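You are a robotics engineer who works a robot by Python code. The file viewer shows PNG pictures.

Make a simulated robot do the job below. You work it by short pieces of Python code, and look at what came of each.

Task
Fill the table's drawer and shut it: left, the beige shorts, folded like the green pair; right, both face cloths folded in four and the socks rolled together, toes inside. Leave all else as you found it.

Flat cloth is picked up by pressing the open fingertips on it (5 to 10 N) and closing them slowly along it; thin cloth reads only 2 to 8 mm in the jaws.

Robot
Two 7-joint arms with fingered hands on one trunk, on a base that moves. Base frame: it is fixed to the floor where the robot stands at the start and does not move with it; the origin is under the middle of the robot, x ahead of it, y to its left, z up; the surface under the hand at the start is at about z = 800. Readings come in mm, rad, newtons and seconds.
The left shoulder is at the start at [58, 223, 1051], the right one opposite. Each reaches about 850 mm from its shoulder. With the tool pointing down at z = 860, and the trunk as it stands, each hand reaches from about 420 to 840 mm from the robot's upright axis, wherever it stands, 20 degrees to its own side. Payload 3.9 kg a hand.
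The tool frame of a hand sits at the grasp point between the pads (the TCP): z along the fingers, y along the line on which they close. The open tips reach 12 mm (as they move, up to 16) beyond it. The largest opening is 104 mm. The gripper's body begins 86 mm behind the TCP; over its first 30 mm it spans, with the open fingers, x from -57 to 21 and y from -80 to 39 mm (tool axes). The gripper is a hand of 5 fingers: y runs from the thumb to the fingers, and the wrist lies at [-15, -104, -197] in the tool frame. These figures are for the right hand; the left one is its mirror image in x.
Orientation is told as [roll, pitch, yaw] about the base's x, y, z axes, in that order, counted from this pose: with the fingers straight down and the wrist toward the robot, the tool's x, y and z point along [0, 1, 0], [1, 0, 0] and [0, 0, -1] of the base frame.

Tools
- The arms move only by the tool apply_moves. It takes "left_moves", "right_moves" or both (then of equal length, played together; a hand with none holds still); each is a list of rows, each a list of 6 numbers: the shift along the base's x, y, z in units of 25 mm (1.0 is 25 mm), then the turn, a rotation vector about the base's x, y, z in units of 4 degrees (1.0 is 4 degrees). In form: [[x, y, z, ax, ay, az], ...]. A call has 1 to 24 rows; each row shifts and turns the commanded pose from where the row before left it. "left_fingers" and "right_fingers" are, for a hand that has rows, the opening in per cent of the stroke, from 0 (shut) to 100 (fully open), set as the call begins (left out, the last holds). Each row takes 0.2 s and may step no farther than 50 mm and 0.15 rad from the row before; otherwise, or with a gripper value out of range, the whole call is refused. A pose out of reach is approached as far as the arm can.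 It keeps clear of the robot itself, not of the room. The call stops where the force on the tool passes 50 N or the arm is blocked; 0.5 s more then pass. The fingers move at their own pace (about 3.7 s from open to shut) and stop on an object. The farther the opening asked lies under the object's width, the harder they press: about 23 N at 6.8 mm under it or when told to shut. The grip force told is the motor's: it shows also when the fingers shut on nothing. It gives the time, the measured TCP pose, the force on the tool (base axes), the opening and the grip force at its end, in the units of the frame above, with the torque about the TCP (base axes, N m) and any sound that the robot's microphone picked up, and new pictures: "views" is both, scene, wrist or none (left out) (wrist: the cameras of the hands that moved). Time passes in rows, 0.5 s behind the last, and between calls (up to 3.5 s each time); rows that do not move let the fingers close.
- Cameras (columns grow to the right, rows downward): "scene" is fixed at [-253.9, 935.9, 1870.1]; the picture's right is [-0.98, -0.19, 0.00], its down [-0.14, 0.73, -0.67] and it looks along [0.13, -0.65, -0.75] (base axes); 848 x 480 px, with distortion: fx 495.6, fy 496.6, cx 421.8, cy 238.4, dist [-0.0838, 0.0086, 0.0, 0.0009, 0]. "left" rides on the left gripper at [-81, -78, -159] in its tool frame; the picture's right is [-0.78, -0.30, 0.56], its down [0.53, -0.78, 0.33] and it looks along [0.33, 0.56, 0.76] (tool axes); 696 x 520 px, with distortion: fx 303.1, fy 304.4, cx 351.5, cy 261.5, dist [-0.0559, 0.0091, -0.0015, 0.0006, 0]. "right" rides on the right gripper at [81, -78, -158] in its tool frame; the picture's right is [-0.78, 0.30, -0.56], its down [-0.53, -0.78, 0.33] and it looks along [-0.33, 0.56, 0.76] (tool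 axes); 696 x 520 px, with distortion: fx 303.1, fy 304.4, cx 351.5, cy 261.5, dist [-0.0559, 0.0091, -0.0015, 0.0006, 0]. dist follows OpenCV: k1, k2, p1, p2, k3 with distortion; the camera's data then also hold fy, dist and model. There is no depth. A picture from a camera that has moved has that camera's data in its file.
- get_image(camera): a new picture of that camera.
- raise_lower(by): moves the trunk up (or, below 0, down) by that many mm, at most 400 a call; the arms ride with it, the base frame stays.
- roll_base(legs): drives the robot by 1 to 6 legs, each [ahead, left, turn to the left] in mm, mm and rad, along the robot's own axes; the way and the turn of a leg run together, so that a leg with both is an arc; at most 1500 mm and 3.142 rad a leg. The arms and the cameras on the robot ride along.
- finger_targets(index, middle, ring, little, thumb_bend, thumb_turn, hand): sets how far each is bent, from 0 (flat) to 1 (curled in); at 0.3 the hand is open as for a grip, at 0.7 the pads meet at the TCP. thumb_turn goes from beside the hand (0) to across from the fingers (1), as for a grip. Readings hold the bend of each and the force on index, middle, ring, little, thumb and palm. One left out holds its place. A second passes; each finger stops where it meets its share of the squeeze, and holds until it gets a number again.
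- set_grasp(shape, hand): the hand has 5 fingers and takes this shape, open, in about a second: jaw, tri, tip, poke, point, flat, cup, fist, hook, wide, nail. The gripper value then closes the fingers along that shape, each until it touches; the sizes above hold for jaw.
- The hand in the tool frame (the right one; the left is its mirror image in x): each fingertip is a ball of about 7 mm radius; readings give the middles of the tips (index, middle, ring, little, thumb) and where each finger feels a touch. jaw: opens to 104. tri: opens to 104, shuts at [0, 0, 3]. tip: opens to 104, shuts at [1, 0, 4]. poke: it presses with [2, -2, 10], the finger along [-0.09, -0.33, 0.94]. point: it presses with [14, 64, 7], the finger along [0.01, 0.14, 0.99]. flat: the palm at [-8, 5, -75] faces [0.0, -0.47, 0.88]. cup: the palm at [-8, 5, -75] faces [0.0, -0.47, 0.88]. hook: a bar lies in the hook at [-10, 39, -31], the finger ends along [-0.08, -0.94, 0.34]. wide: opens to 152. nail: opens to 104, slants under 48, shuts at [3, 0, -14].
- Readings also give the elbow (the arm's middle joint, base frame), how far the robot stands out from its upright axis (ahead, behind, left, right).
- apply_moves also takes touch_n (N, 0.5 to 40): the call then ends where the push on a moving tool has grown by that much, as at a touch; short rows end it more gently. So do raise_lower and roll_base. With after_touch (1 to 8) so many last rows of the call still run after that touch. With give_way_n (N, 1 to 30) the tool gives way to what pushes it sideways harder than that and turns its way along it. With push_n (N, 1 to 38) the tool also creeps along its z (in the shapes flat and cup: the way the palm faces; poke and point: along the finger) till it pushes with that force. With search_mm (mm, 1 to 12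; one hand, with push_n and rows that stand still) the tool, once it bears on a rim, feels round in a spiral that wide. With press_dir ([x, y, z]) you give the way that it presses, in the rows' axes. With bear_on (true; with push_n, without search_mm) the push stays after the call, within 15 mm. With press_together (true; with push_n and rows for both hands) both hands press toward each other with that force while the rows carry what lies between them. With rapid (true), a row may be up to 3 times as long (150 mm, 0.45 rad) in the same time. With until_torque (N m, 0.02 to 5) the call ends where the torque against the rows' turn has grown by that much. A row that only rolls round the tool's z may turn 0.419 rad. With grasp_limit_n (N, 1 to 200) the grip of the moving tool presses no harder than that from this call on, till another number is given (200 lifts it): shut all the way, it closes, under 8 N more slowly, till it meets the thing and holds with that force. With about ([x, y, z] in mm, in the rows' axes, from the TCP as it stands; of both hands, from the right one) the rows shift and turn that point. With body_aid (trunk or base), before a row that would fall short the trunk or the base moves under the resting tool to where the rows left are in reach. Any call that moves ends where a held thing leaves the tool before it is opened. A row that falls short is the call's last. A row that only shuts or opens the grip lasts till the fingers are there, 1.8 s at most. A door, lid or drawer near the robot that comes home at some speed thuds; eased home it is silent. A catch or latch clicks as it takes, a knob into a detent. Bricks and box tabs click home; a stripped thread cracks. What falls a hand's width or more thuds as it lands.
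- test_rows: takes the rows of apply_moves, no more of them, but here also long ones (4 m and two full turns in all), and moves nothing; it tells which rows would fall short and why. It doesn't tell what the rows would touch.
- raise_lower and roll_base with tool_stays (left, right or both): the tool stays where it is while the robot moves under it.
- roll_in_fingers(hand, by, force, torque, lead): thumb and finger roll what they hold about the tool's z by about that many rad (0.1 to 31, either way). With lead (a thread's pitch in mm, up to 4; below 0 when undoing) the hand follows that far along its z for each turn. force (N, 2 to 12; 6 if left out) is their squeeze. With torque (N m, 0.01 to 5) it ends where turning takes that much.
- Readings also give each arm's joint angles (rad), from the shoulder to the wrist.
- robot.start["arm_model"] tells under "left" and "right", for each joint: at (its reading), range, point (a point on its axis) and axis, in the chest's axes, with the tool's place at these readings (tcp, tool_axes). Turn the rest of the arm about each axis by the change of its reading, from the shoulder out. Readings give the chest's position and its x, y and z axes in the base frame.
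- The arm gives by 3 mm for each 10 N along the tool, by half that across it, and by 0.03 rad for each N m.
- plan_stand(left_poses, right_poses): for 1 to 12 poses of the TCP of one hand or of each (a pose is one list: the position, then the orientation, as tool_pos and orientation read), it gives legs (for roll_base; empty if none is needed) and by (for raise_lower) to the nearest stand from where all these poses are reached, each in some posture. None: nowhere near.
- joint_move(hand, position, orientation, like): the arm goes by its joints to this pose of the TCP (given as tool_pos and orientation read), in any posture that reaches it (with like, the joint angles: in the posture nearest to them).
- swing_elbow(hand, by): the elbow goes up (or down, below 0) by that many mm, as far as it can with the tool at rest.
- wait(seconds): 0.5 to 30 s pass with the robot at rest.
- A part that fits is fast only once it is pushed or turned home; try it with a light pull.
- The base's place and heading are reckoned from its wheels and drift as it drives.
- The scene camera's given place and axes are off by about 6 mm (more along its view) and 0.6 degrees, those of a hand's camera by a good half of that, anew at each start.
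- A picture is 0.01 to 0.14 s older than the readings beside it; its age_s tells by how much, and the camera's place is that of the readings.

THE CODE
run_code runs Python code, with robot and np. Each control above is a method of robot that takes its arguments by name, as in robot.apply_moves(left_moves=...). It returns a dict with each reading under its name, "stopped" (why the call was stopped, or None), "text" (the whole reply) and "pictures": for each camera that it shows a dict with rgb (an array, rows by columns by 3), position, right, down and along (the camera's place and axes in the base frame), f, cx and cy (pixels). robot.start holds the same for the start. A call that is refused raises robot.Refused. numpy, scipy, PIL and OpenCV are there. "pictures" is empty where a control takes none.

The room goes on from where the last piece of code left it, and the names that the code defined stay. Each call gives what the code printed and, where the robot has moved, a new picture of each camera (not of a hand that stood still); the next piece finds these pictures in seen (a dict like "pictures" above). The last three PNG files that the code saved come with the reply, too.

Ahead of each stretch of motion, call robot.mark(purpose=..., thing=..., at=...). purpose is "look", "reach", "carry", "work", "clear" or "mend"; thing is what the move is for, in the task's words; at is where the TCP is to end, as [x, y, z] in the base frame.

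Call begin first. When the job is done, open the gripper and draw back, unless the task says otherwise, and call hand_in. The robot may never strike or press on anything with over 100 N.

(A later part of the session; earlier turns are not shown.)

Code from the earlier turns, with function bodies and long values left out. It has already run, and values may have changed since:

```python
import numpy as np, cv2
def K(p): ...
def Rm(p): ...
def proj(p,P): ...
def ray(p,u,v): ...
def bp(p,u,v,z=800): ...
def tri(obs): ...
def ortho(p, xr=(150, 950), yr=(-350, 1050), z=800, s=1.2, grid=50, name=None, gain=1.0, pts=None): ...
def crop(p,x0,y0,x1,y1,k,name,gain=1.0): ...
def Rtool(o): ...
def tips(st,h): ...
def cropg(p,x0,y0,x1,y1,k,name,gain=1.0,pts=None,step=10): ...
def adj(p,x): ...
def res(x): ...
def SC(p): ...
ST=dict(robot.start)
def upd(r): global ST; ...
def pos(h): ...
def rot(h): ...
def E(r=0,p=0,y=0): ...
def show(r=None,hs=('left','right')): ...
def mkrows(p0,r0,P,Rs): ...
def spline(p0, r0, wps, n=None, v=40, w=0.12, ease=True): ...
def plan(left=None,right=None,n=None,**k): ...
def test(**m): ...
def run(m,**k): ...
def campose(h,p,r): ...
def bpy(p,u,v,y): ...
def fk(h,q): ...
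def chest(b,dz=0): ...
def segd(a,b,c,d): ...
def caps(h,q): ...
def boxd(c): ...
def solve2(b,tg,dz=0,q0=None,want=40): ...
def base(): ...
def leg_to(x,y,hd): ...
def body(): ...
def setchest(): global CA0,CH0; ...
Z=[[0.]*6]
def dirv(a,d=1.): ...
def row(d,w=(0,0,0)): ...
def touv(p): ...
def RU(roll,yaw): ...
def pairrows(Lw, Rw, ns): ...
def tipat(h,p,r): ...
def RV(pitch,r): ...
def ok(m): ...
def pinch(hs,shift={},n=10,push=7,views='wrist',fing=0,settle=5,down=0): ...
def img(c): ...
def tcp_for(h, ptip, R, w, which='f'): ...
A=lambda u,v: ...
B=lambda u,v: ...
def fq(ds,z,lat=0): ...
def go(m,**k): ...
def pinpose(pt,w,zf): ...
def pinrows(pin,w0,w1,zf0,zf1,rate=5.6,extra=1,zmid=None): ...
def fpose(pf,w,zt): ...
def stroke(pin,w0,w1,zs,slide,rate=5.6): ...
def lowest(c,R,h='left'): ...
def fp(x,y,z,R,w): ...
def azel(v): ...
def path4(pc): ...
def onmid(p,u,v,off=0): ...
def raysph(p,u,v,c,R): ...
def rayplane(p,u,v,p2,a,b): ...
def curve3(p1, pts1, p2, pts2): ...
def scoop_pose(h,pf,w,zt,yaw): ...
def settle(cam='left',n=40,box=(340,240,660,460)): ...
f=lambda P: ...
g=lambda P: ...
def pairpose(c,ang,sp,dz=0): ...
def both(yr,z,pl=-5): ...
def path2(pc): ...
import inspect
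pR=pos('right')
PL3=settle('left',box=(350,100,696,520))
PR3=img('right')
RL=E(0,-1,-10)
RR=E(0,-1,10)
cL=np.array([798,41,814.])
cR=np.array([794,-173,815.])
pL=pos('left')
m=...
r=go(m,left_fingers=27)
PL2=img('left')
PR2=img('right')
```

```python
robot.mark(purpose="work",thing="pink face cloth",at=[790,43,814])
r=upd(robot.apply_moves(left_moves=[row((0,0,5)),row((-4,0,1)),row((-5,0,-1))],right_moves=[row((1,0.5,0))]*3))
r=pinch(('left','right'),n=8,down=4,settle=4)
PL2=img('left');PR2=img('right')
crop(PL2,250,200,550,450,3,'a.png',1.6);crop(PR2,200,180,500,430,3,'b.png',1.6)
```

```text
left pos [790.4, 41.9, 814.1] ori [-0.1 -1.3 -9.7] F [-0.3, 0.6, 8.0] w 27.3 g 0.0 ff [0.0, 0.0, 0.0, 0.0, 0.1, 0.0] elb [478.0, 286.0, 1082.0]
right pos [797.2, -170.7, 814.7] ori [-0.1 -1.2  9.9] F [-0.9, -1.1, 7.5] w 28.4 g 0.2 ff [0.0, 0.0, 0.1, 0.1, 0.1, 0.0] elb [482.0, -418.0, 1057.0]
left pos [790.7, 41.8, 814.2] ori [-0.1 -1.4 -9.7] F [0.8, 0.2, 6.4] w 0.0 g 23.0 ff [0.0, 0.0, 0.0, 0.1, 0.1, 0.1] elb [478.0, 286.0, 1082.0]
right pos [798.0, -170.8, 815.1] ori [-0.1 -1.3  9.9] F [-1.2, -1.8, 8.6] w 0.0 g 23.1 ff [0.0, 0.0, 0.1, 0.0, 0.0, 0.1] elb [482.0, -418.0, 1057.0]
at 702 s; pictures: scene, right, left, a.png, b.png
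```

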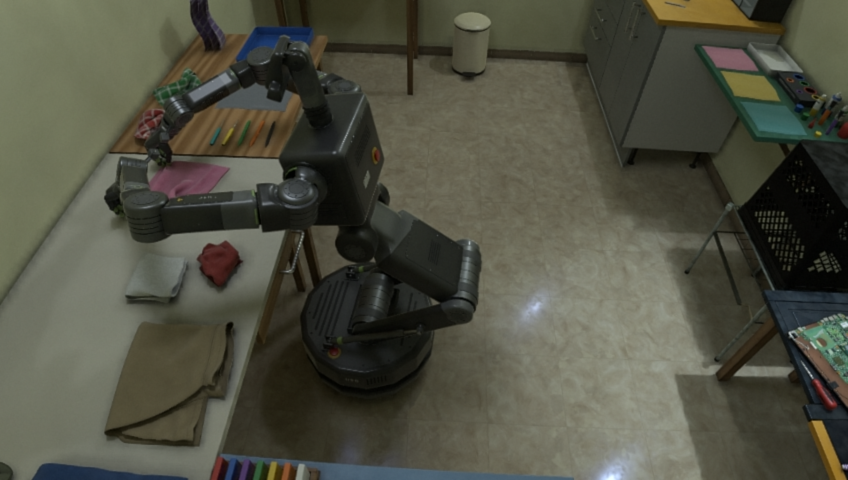

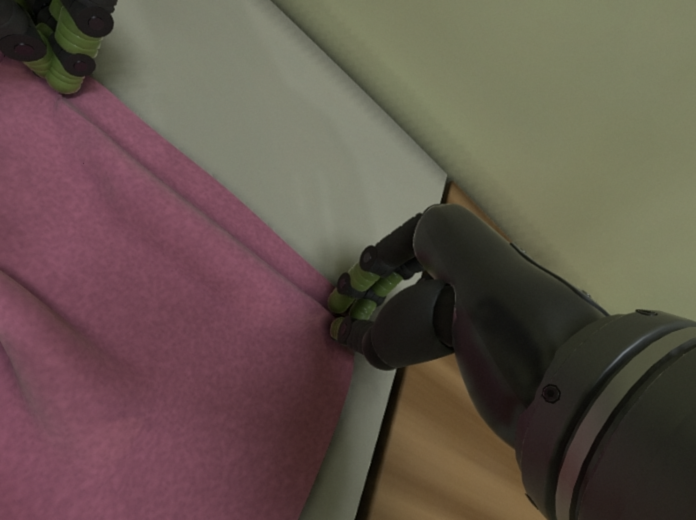

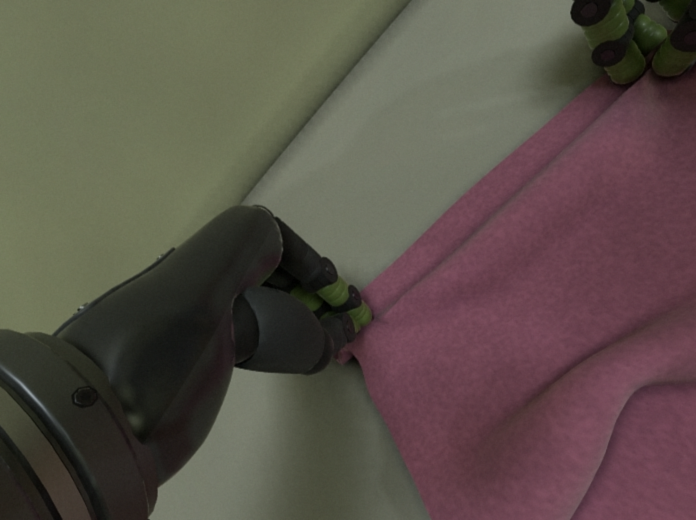

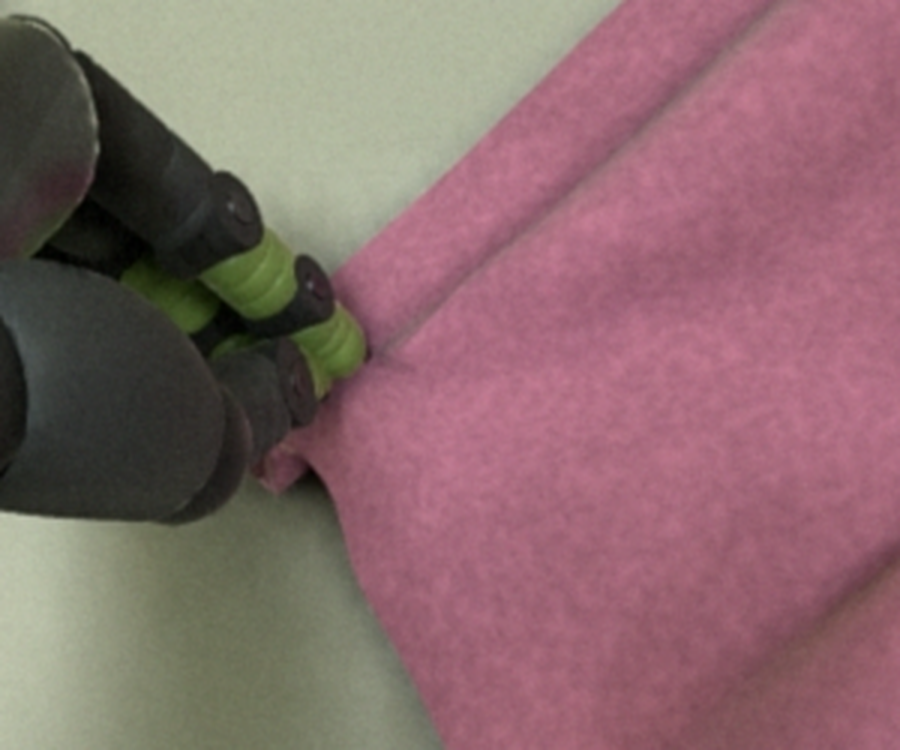

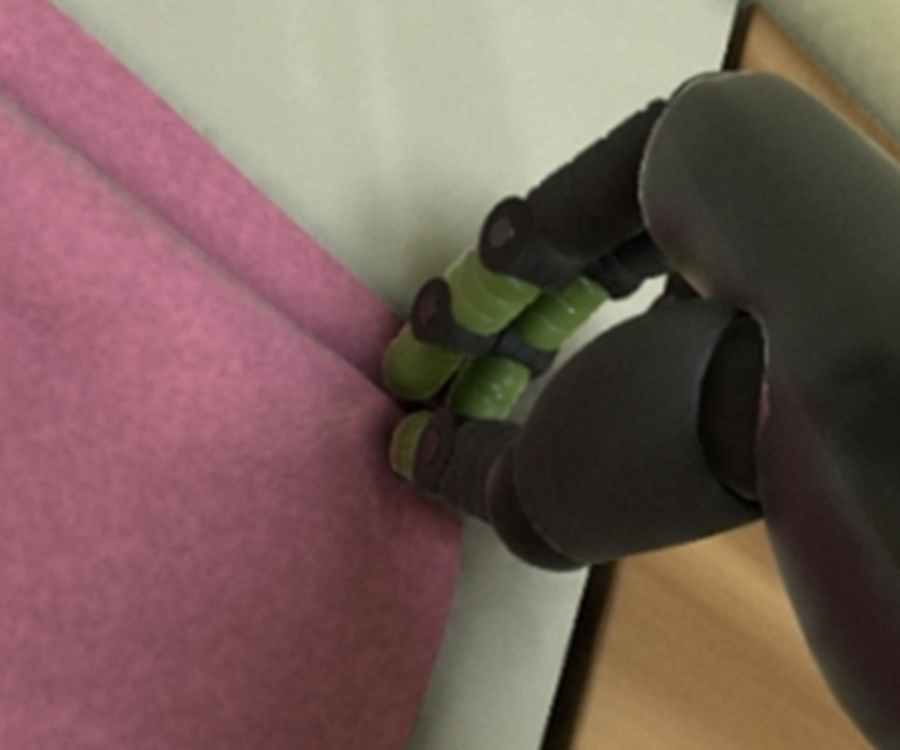

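```python
def pp(cx,cz,cy=-64,ang=90,sp=212,pit=-1,toe=10):
    a,b=pairpose([cx,cy,cz],ang,sp)
    return (a,E(0,pit,ang-90-toe)),(b,E(0,pit,ang-90+toe))
def prow(W,ns):
    P=[pp(*w[:2],**(w[2] if len(w)>2 else {})) for w in W]
    return pairrows([p[0] for p in P],[p[1] for p in P],ns)
for pit in (-5,-15,-25):
    m=prow([(788,845,dict(ang=91.5)),(750,960,dict(pit=pit/2)),(735,1090,dict(pit=pit))],[3,6,7])
    print(pit,robot.test_rows(**m)['text'][:500])
print(ST['trunk travel left (down, up)'],ST['left_joint angles'],ST['right_joint angles'])
```

```text
-5 every row is in reach
left fingertips at the last pose, as now bent (base frame): [[735.0, 36.0, 1082.0], [738.0, 54.0, 1083.0], [739.0, 69.0, 1085.0], [743.0, 84.0, 1098.0], [735.0, 44.0, 1086.0]]
right fingertips at the last pose, as now bent (base frame): [[736.0, -160.0, 1082.0], [742.0, -177.0, 1081.0], [739.0, -197.0, 1086.0], [743.0, -213.0, 1098.0], [724.0, -172.0, 1082.0]]
-15 every row is in reach
left fingertips at the last pose, as now bent (base frame): [[735.0, 36.0, 1083.0], [738.0, 54.0, 1084.0], [739.0, 69.0, 1085.0], [741.0, 85.0, 1098.0], [735.0, 44.0, 1086.0]]
right fingertips at the last pose, as now bent (base frame): [[737.0, -160.0, 1083.0], [742.0, -177.0, 1082.0], [739.0, -197.0, 1086.0], [741.0, -213.0, 1098.0], [725.0, -172.0, 1080.0]]
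-25 every row is in reach
left fingertips at the last pose, as now bent (base frame): [[736.0, 36.0, 1083.0], [739.0, 54.0, 1084.0], [740.0, 69.0, 1085.0], [739.0, 85.0, 1098.0], [735.0, 44.0, 1086.0]]
right fingertips at the last pose, as now bent (base frame): [[737.0, -160.0, 1084.0], [743.0, -177.0, 1084.0], [739.0, -197.0, 1086.0], [739.0, -213.0, 1098.0], [726.0, -172.0, 1079.0]]
[-167.0, 225.0] [1.915, 0.468, -1.934, 1.384, 1.215, -0.85, 0.969] [1.82, 0.461, -1.778, 1.339, 1.154, -0.935, 0.902]
at 702 s; pictures: scene
```

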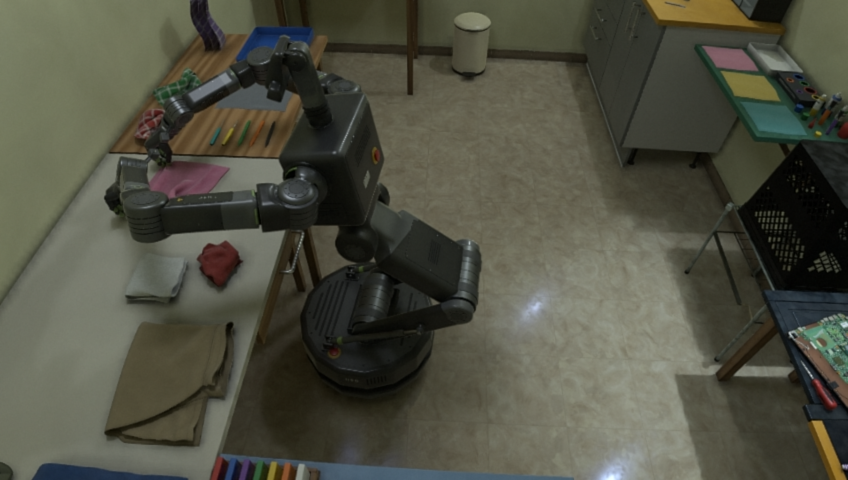

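```python
robot.mark(purpose="work",thing="pink face cloth",at=[735,42,1090])
r=go(prow([(790,840,dict(ang=91.5)),(768,915,dict(pit=-4,ang=91))],[3,5]));show(r)
PL2=img('left');PR2=img('right')
```

```text
left pos [765.4, 41.7, 911.6] ori [ 0.3 -3.6 -9.1] F [0.1, 0.3, 0.6] w 0.0 g 23.0 ff [0.0, 0.0, 0.1, 0.0, 0.0, 0.0] elb [457.0, 307.0, 1132.0]
right pos [769.6, -170.3, 911.6] ori [ 0.  -3.8 11.1] F [-0.4, -0.2, 1.3] w 0.0 g 23.1 ff [0.1, 0.0, 0.0, 0.0, 0.0, 0.0] elb [464.0, -444.0, 1104.0]
at 705 s; pictures: scene, right, left
```

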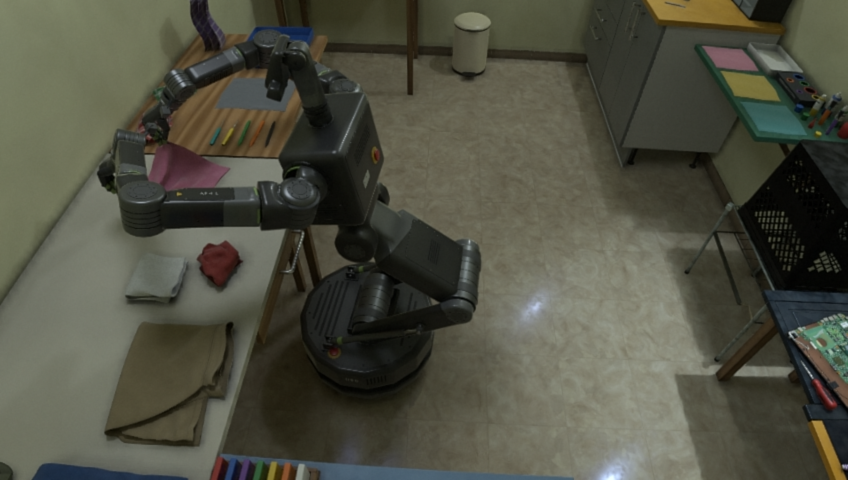

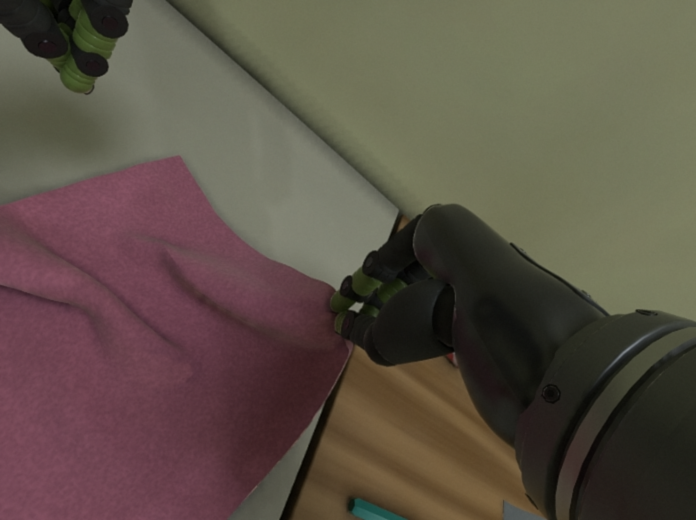

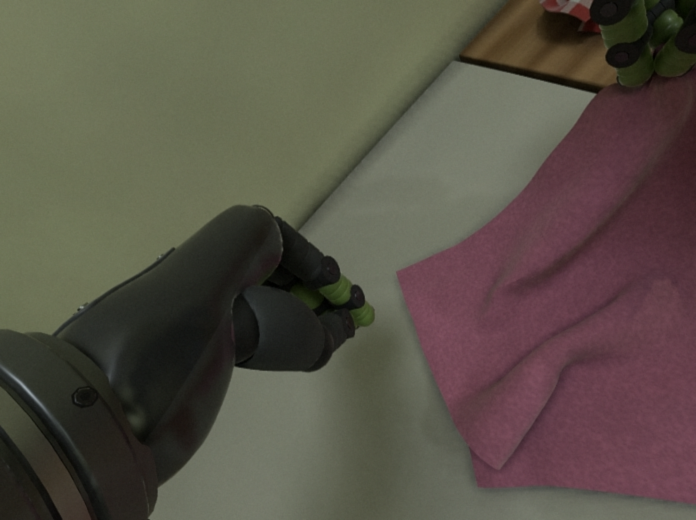

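```python
ortho(PL2,(620,900),(-160,120),804,3.2,grid=20,name='a.png',gain=1.7)
ortho(PR2,(620,900),(-160,120),804,3.2,grid=20,name='b.png',gain=1.7)
print(tri([(PL2,397,272),(PR2,180,155)]))
print(ST['left_fingertips'],ST['right_fingertips'])
```

```text
(array([862.33769405,  26.31447974, 784.3193142 ]), [3.1041123446213645, 3.1041123446216212])
[[-7.5, -0.3, 3.3], [12.1, 2.4, 2.6], [26.5, 4.0, 1.3], [43.7, 5.6, -12.2], [1.0, 2.9, 0.4]] [[9.4, 5.1, 4.8], [-13.1, 0.9, 4.6], [-27.6, 0.5, 0.1], [-42.8, 1.8, -12.4], [-0.3, -6.4, 1.4]]
at 705 s; pictures: a.png, b.png
```

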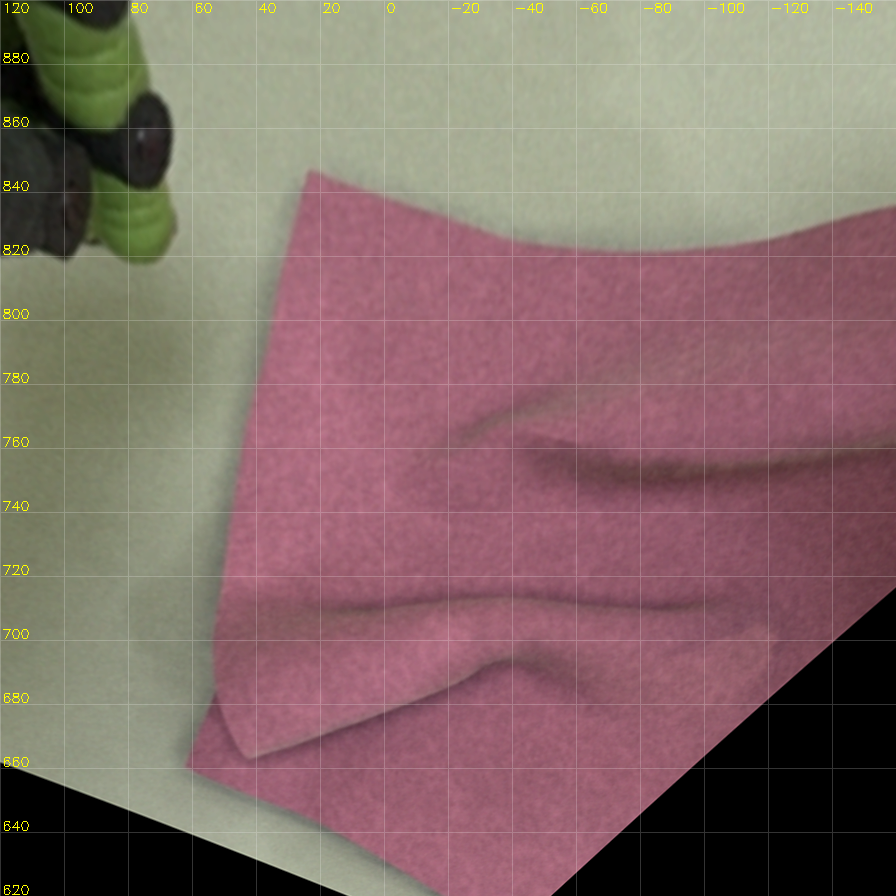

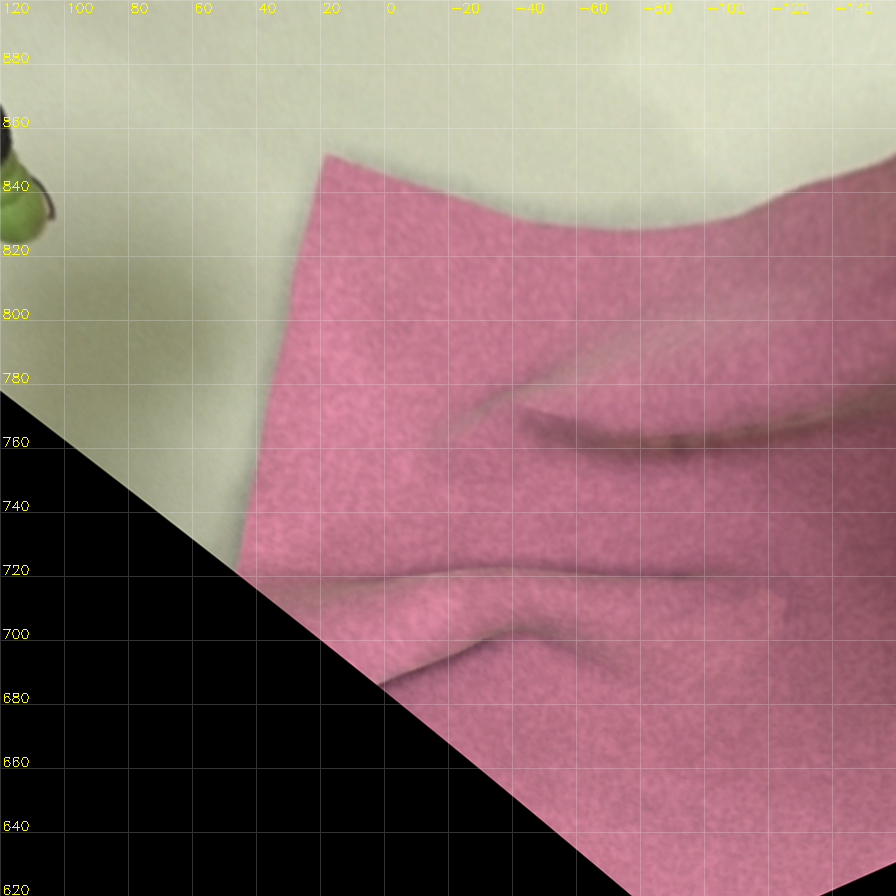

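```python
robot.mark(purpose="mend",thing="pink face cloth",at=[801,2,814])
RL=E(0,-2.5,-20);cL=np.array([801,2,814.])
m=pairrows([(cL+[-8,8,45],RL),(cL+[0,0,8],RL)],None,[5,4])
r=go(m,left_fingers=33);show(r,('left',));print(np.round(tips(ST,'left'),1))
PL2=img('left')
ortho(PL2,(740,880),(-70,70),804,6,grid=10,pts=tips(ST,'left'),name='a.png',gain=1.7)
```

```text
left pos [801.1, 2.1, 821.9] ori [  0.2  -2.5 -20. ] F [0.5, 0.3, 0.7] w 35.1 g 0.1 ff [0.0, 0.1, 0.1, 0.1, 0.0, 0.0] elb [487.0, 266.0, 1075.0]
[[821.5 -11.9 818.7]
 [827.9   3.6 818.9]
 [834.4  18.1 823.1]
 [840.4  33.2 835.3]
 [777.6  10.9 817.9]]
at 707 s; pictures: scene, left, a.png
```

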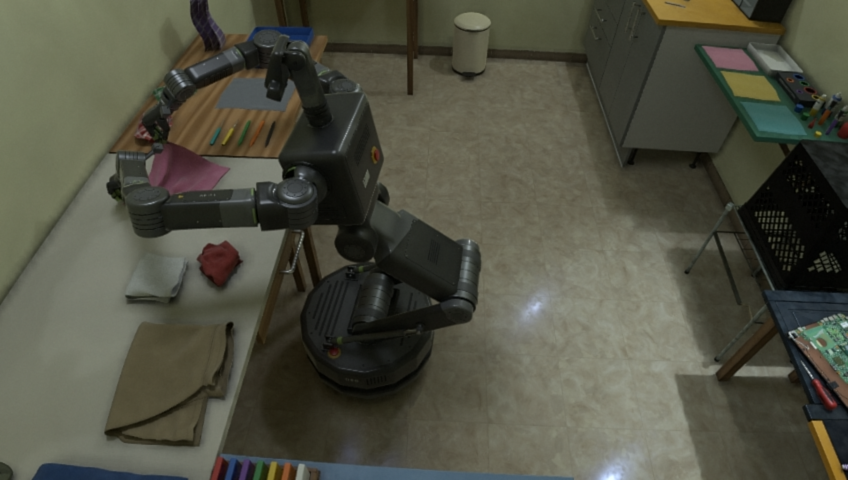

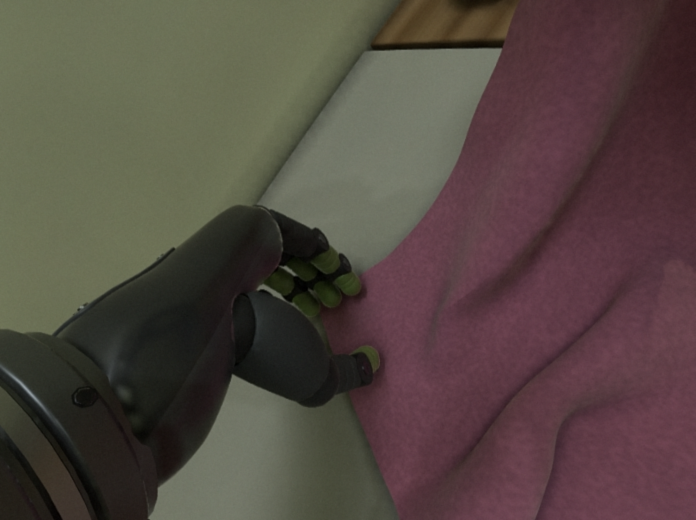

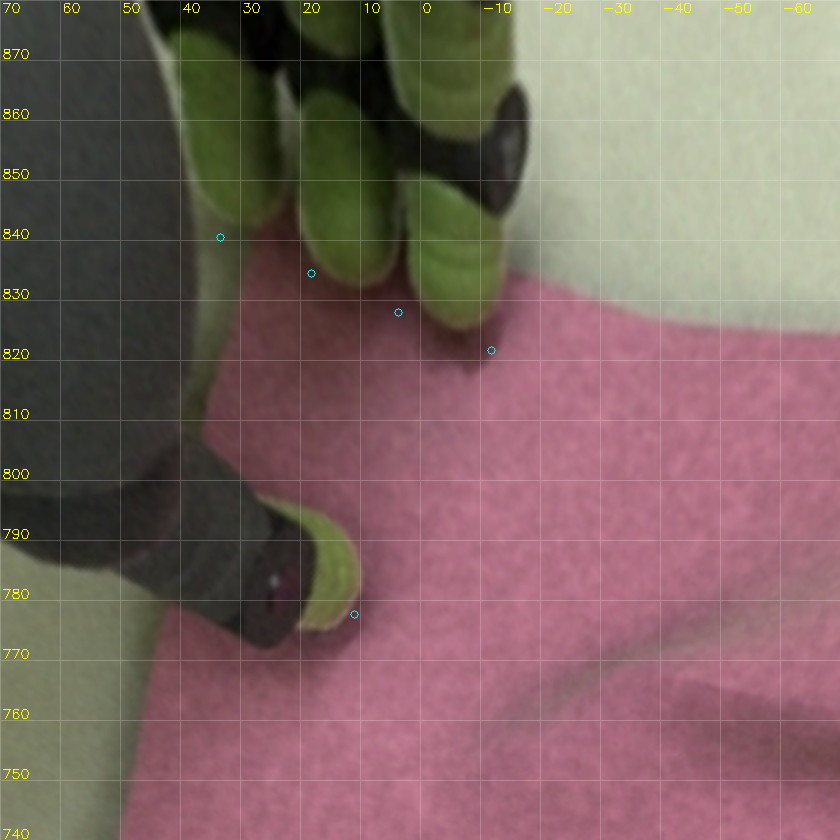

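```python
r=pinch(('left',),n=9,down=5,settle=4,push=7.5)
print(ST['left_fingertips'])
PL2=img('left');PR2=img('right')
crop(PL2,250,200,550,450,3,'a.png',1.6);crop(PR2,0,50,300,300,3,'b.png',1.6)
```

```text
left pos [800.9, 2.2, 814.9] ori [  0.1  -2.5 -20. ] F [-0.1, 0.6, 7.2] w 33.5 g 0.0 ff [0.0, 0.1, 0.0, 0.0, 0.0, 0.0] elb [488.0, 265.0, 1070.0]
left pos [800.9, 1.5, 814.3] ori [  0.1  -2.7 -20. ] F [-0.8, 0.5, 7.3] w 0.0 g 23.2 ff [0.0, 0.1, 0.0, 0.0, 0.1, 0.0] elb [488.0, 265.0, 1069.0]
[[-6.8, 2.9, 4.5], [10.3, 2.6, 3.8], [27.2, -0.1, -0.7], [42.8, 1.9, -13.5], [1.0, -9.3, 2.7]]
at 711 s; pictures: scene, left, a.png, b.png
```

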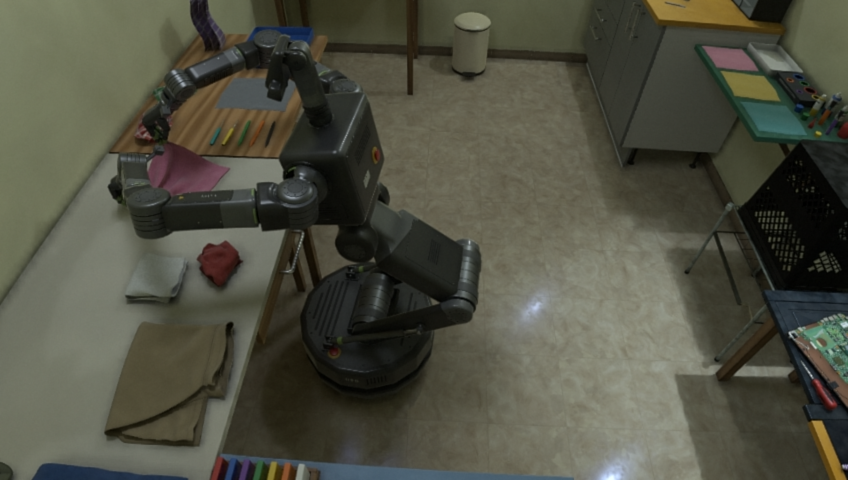

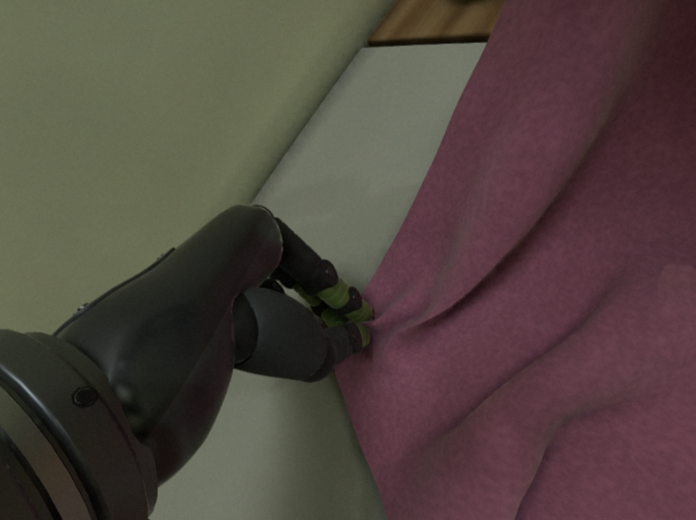

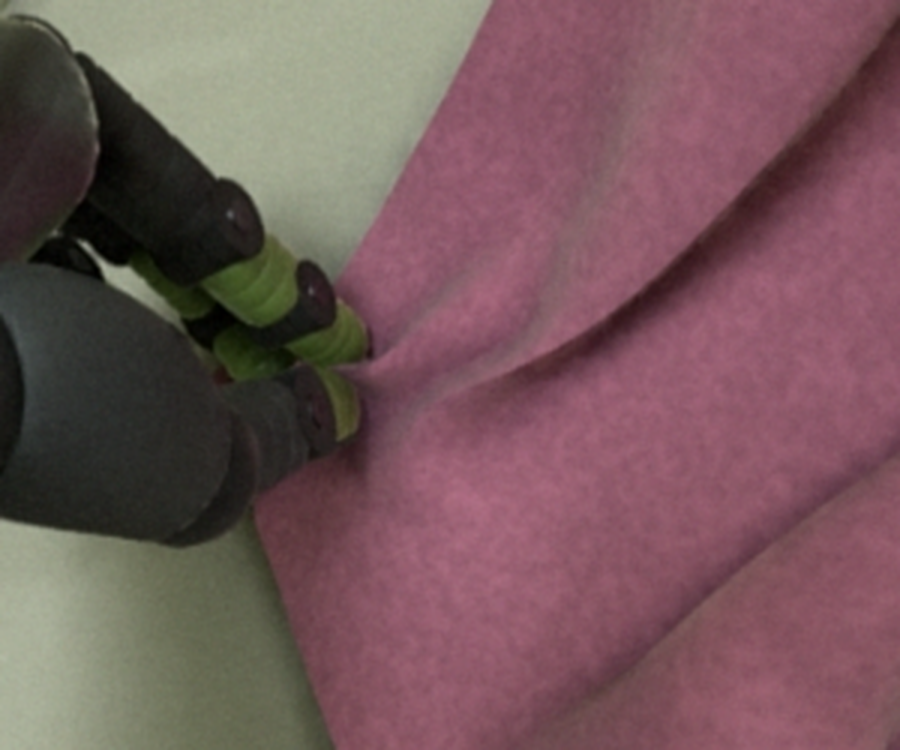

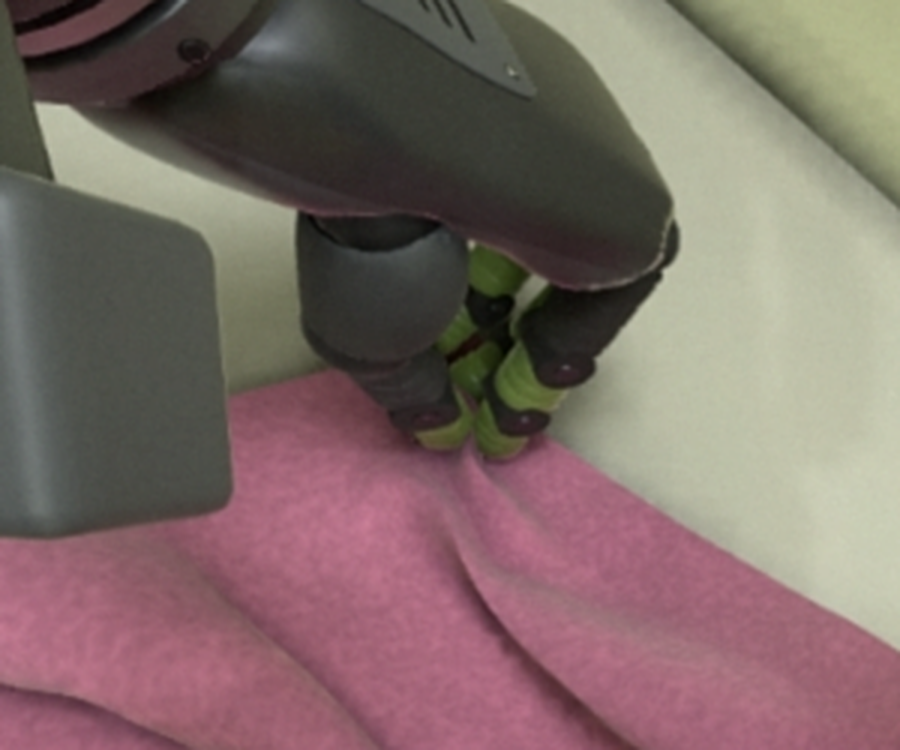

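```python
robot.mark(purpose="work",thing="pink face cloth",at=[735,40,1095])
K=dict(sp=207,cy=-65)
a1=pp(765,925,pit=-4,**K);a2=pp(745,1020,pit=-8,**K);a3=pp(735,1095,pit=-10,**K)
m=pairrows([(np.array([795,10,845.]),E(0,-3,-17)),a1[0],a2[0],a3[0]],[(pos('right'),None),a1[1],a2[1],a3[1]],[3,4,4,5])
r=go(m);show(r);print(ST['left_fingertips'],ST['right_fingertips'])
PL2=settle('left',box=(350,200,696,520));PR2=img('right');ps=img('scene')
crop(ps,60,60,300,260,4,'a.png',1.5)
```

```text
left pos [734.5, 39.0, 1091.0] ori [ -0.1  -9.8 -10. ] F [0.5, 0.0, 0.3] w 0.0 g 23.3 ff [0.1, 0.1, 0.0, 0.0, 0.0, 0.1] elb [421.0, 313.0, 1199.0]
right pos [735.4, -167.6, 1094.9] ori [ 0.3 -9.7  9.9] F [-0.5, -0.4, 0.9] w 0.0 g 22.8 ff [0.0, 0.0, 0.0, 0.0, 0.0, 0.1] elb [434.1, -443.0, 1183.0]
[[-6.8, 2.9, 4.5], [10.7, 4.6, 4.0], [27.2, -0.1, -0.7], [42.8, 1.9, -13.5], [1.0, -9.3, 3.4]] [[9.4, 5.1, 4.8], [-13.1, 0.9, 4.6], [-27.6, 0.5, 0.1], [-42.8, 1.8, -12.4], [-0.3, -6.4, 1.4]]
pictures 16 last diff 5
at 717 s; pictures: scene, right, left, a.png
```

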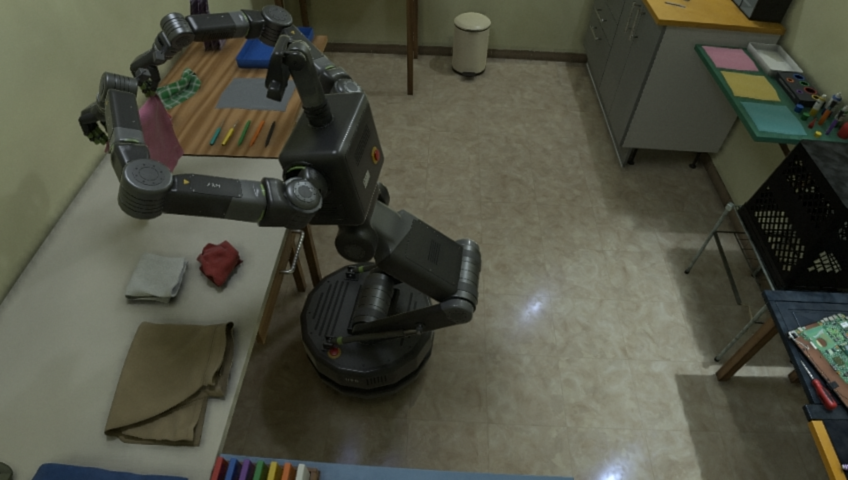

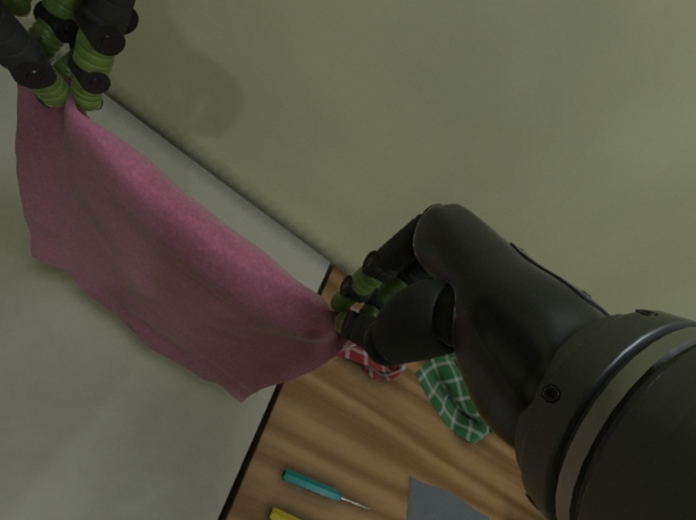

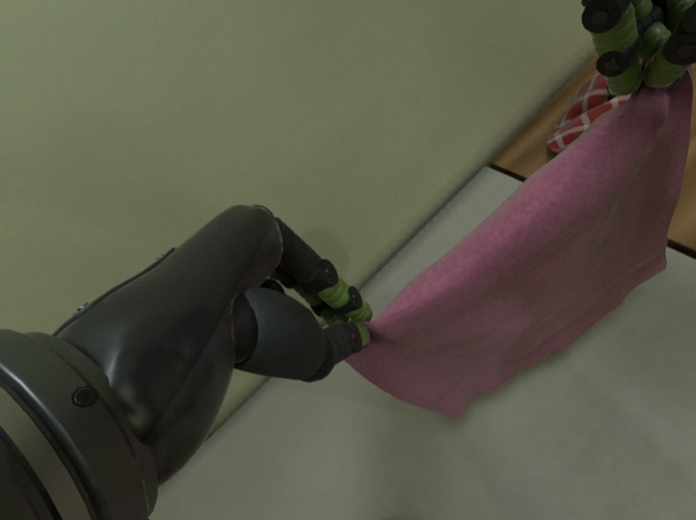

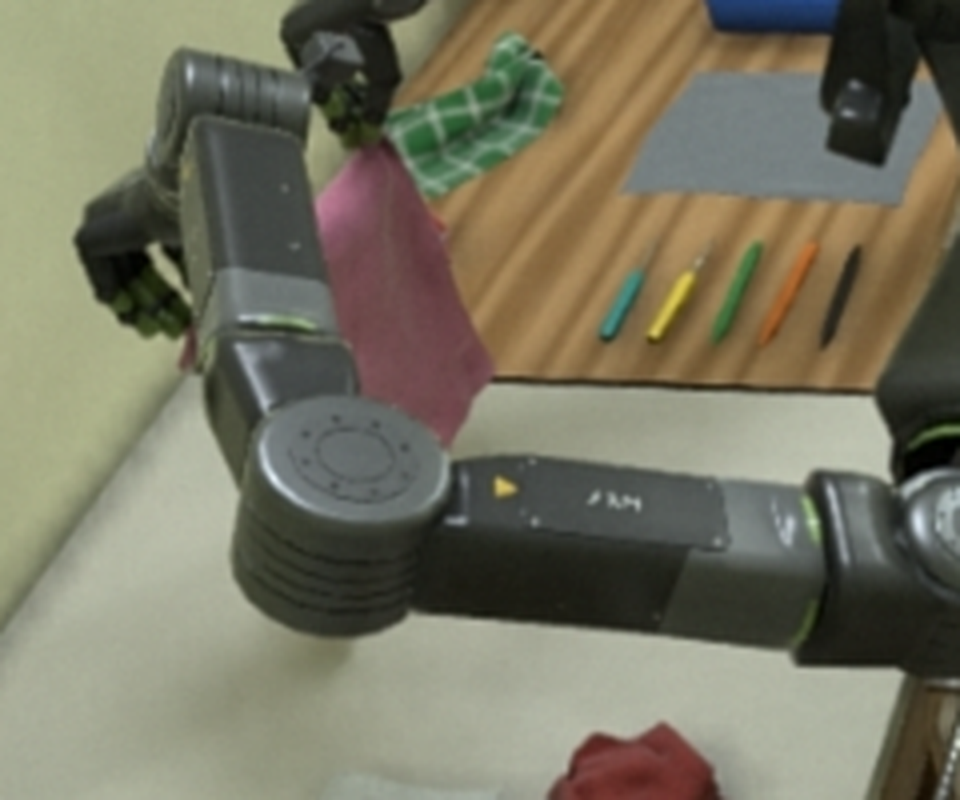

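```python
S=SC(ps)
print('D',tri([(PL2,452,418),(PR2,31,257)]))
print('C',tri([(PL2,666,267),(PR2,242,401)]),tri([(PL2,666,267),(PR2,242,401),(S,60+494/4,60+372/4)]))
print('mid',tri([(PL2,560,352),(PR2,150,347)]))
crop(PL2,330,60,696,440,2.5,'a.png',1.6);crop(PR2,0,60,366,440,2.5,'b.png',1.6)
```

```text
Traceback (most recent call last):
  File "code257", line 2, in <module>
    print('D',tri([(PL2,452,418),(PR2,31,257)]))
              ~~~^^^^^^^^^^^^^^^^^^^^^^^^^^^^^^
  File "code2", line 23, in tri
    rs=[ray(*o) for o in obs]
        ~~~^^^^
  File "code2", line 16, in ray
    n=cv2.undistortPointsIter(np.array([[[u,v]]],float),K(p),np.array(p['dist'],float),None,None,(3,50,1e-9))[0,0]
                                                        ~^^^
TypeError: 'dict' object is not callable
at 717 s; pictures: none, as the robot has not moved
```

```python
KW=dict(sp=207,cy=-65)
def K(p): return np.array([[p['f'],0,p['cx']],[0,p.get('fy',p['f']),p['cy']],[0,0,1]],float)
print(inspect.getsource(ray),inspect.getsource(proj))
S=SC(ps)
print('D',tri([(PL2,452,418),(PR2,31,257)]))
print('C',tri([(PL2,666,267),(PR2,242,401)]),tri([(PL2,666,267),(PR2,242,401),(S,60+494/4,60+372/4)]))
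print('mid',tri([(PL2,560,352),(PR2,150,347)]))
crop(PL2,330,60,696,440,2.5,'a.png',1.6);crop(PR2,0,60,366,440,2.5,'b.png',1.6)
```

```text
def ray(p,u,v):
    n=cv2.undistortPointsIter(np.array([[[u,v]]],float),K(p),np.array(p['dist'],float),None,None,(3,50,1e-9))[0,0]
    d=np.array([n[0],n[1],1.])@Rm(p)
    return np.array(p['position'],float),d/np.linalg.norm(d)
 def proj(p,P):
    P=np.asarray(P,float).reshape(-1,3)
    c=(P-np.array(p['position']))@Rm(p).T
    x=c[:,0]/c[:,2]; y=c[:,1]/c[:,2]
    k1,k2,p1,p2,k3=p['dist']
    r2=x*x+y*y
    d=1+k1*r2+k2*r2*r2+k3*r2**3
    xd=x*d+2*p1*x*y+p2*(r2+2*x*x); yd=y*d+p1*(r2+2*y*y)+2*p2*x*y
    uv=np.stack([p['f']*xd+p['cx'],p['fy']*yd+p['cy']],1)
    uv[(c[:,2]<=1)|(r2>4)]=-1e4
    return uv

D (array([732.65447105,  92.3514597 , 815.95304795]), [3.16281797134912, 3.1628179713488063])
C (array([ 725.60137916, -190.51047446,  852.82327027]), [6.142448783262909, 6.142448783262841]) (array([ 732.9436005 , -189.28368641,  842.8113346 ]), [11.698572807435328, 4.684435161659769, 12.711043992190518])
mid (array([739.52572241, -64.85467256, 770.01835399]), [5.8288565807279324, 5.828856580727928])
at 717 s; pictures: a.png, b.png
```

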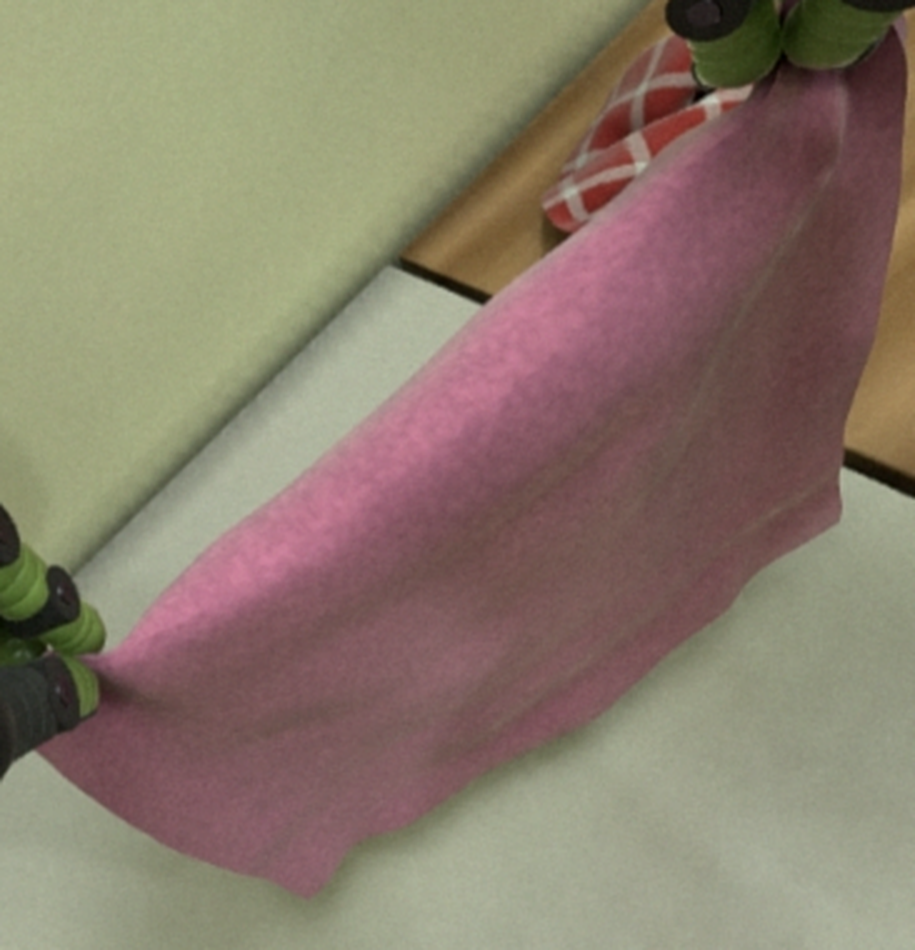

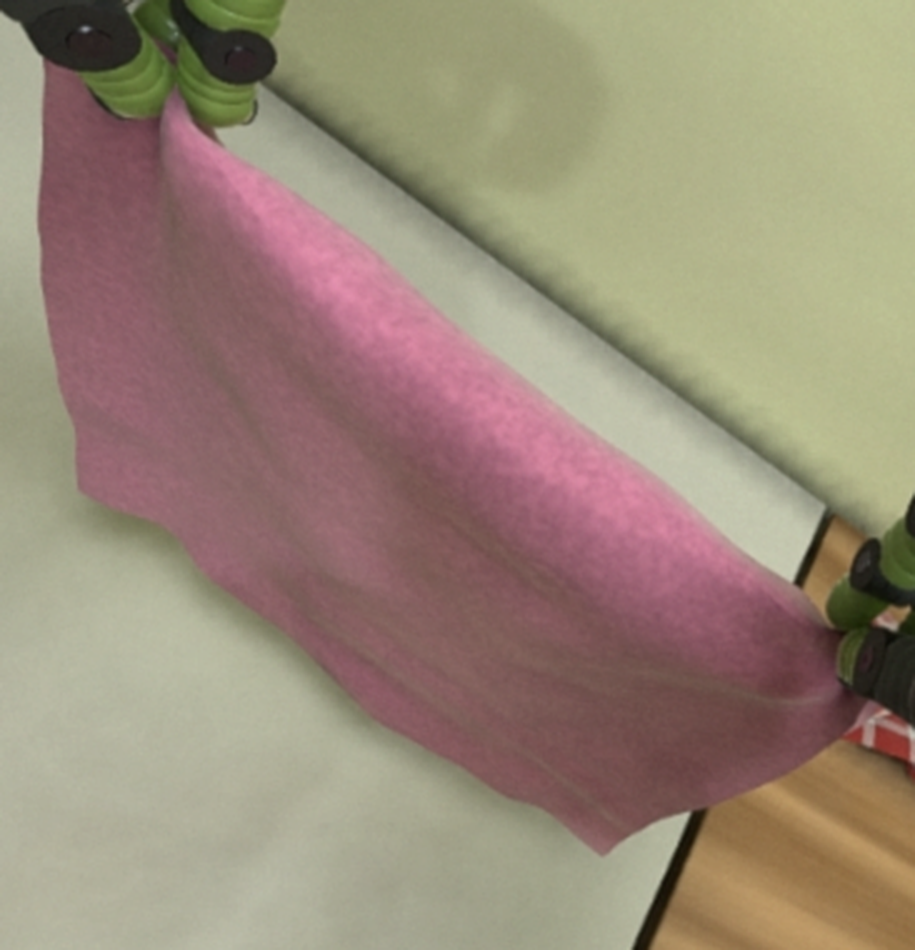

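```python
for z in (803,815,830,845):
    a=bp(PL2,452,418,z);b=bp(PL2,666,267,z);c=bp(PR2,31,257,z);d=bp(PR2,242,401,z);e=bp(S,60+494/4,60+372/4,z)
    print(z,np.round(a),np.round(b),round(np.linalg.norm(a-b)),np.round(c),np.round(d),round(np.linalg.norm(c-d)),np.round(e))
# scene offset against odometry: table right edge and fingertip
print(proj(S,tips(ST,'right')), proj(S,tips(ST,'left')))
crop(ps,70,70,210,190,7,'a.png',1.5)
```

```text
803 [733.  96. 803.] [ 733. -211.  803.] 307 [739.  99. 803.] [ 746. -203.  803.] 301 [ 781. -223.  803.]
815 [730.  93. 815.] [ 729. -206.  815.] 298 [736.  93. 815.] [ 743. -200.  815.] 293 [ 769. -210.  815.]
830 [726.  88. 830.] [ 725. -199.  830.] 287 [732.  86. 830.] [ 739. -197.  830.] 283 [ 754. -194.  830.]
845 [722.  84. 845.] [ 721. -192.  845.] 277 [728.  79. 845.] [ 734. -193.  845.] 272 [ 740. -178.  845.]
[[152.92329144  91.45766468]
 [157.21363045  87.47123347]
 [158.89467721  83.56534202]
 [159.59580271  77.14428156]
 [157.84196862  89.20632858]] [[116.86450954 130.95746984]
 [111.64257593 134.34540592]
 [108.04964728 137.18554207]
 [101.66724953 136.67019155]
 [118.28783393 133.84143157]]
at 717 s; pictures: a.png
```

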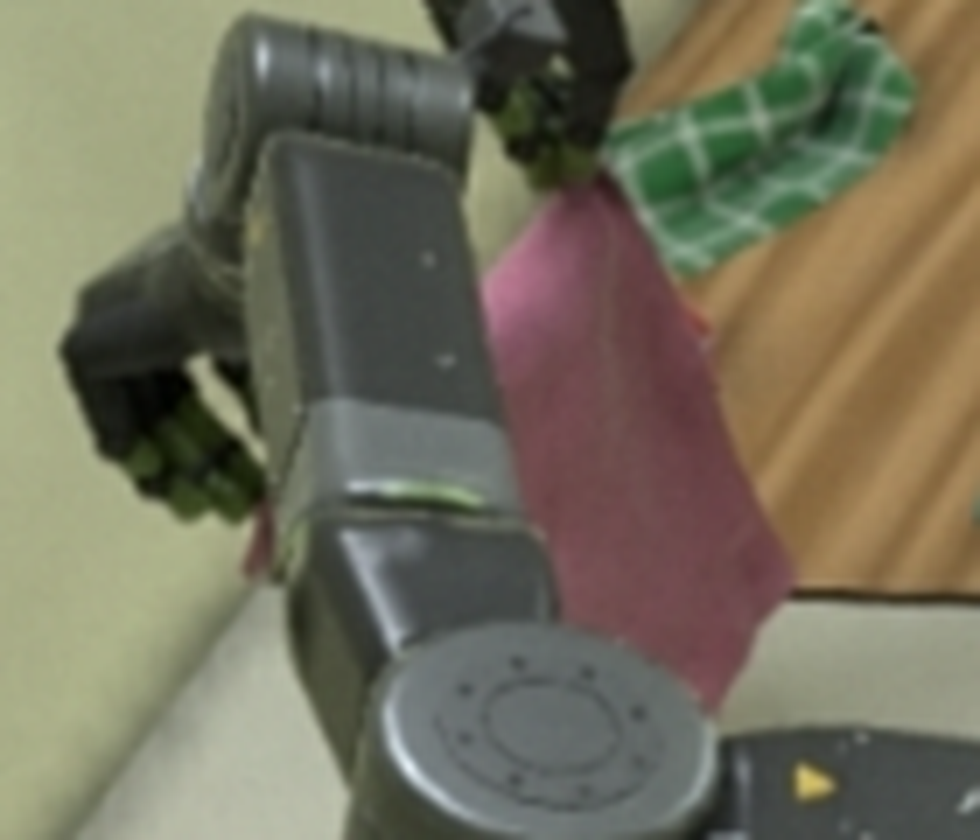

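```python
robot.mark(purpose="carry",thing="pink face cloth",at=[615,17,1091])
b=base()
r=upd(robot.roll_base(legs=[leg_to(b[0]-118,b[1]-22,0)]));print(r['stopped'],base());show(r)
PL2=settle('left',box=(350,200,696,520));PR2=img('right')
for z in (830,845):
    print(z,np.round(bp(PL2,452,418,z)),np.round(bp(PR2,242,401,z)))
```

```text
None [-0.00e+00 -8.67e+01  3.00e-03]
left pos [616.0, 20.5, 1090.2] ori [-0.1 -9.8 -9.7] F [0.7, 0.1, 0.4] w 0.0 g 22.7 ff [0.0, 0.0, 0.0, 0.0, 0.0, 0.0] elb [301.0, 292.0, 1199.0]
right pos [618.0, -186.6, 1094.2] ori [ 0.3 -9.7 10.1] F [-0.4, -0.5, 1.0] w 0.0 g 23.3 ff [0.0, 0.0, 0.0, 0.0, 0.1, 0.0] elb [318.0, -464.0, 1183.0]
pictures 37 last diff 0
830 [607.  69. 830.] [ 621. -216.  830.]
845 [603.  65. 845.] [ 617. -212.  845.]
at 723 s; pictures: scene, right, left
```

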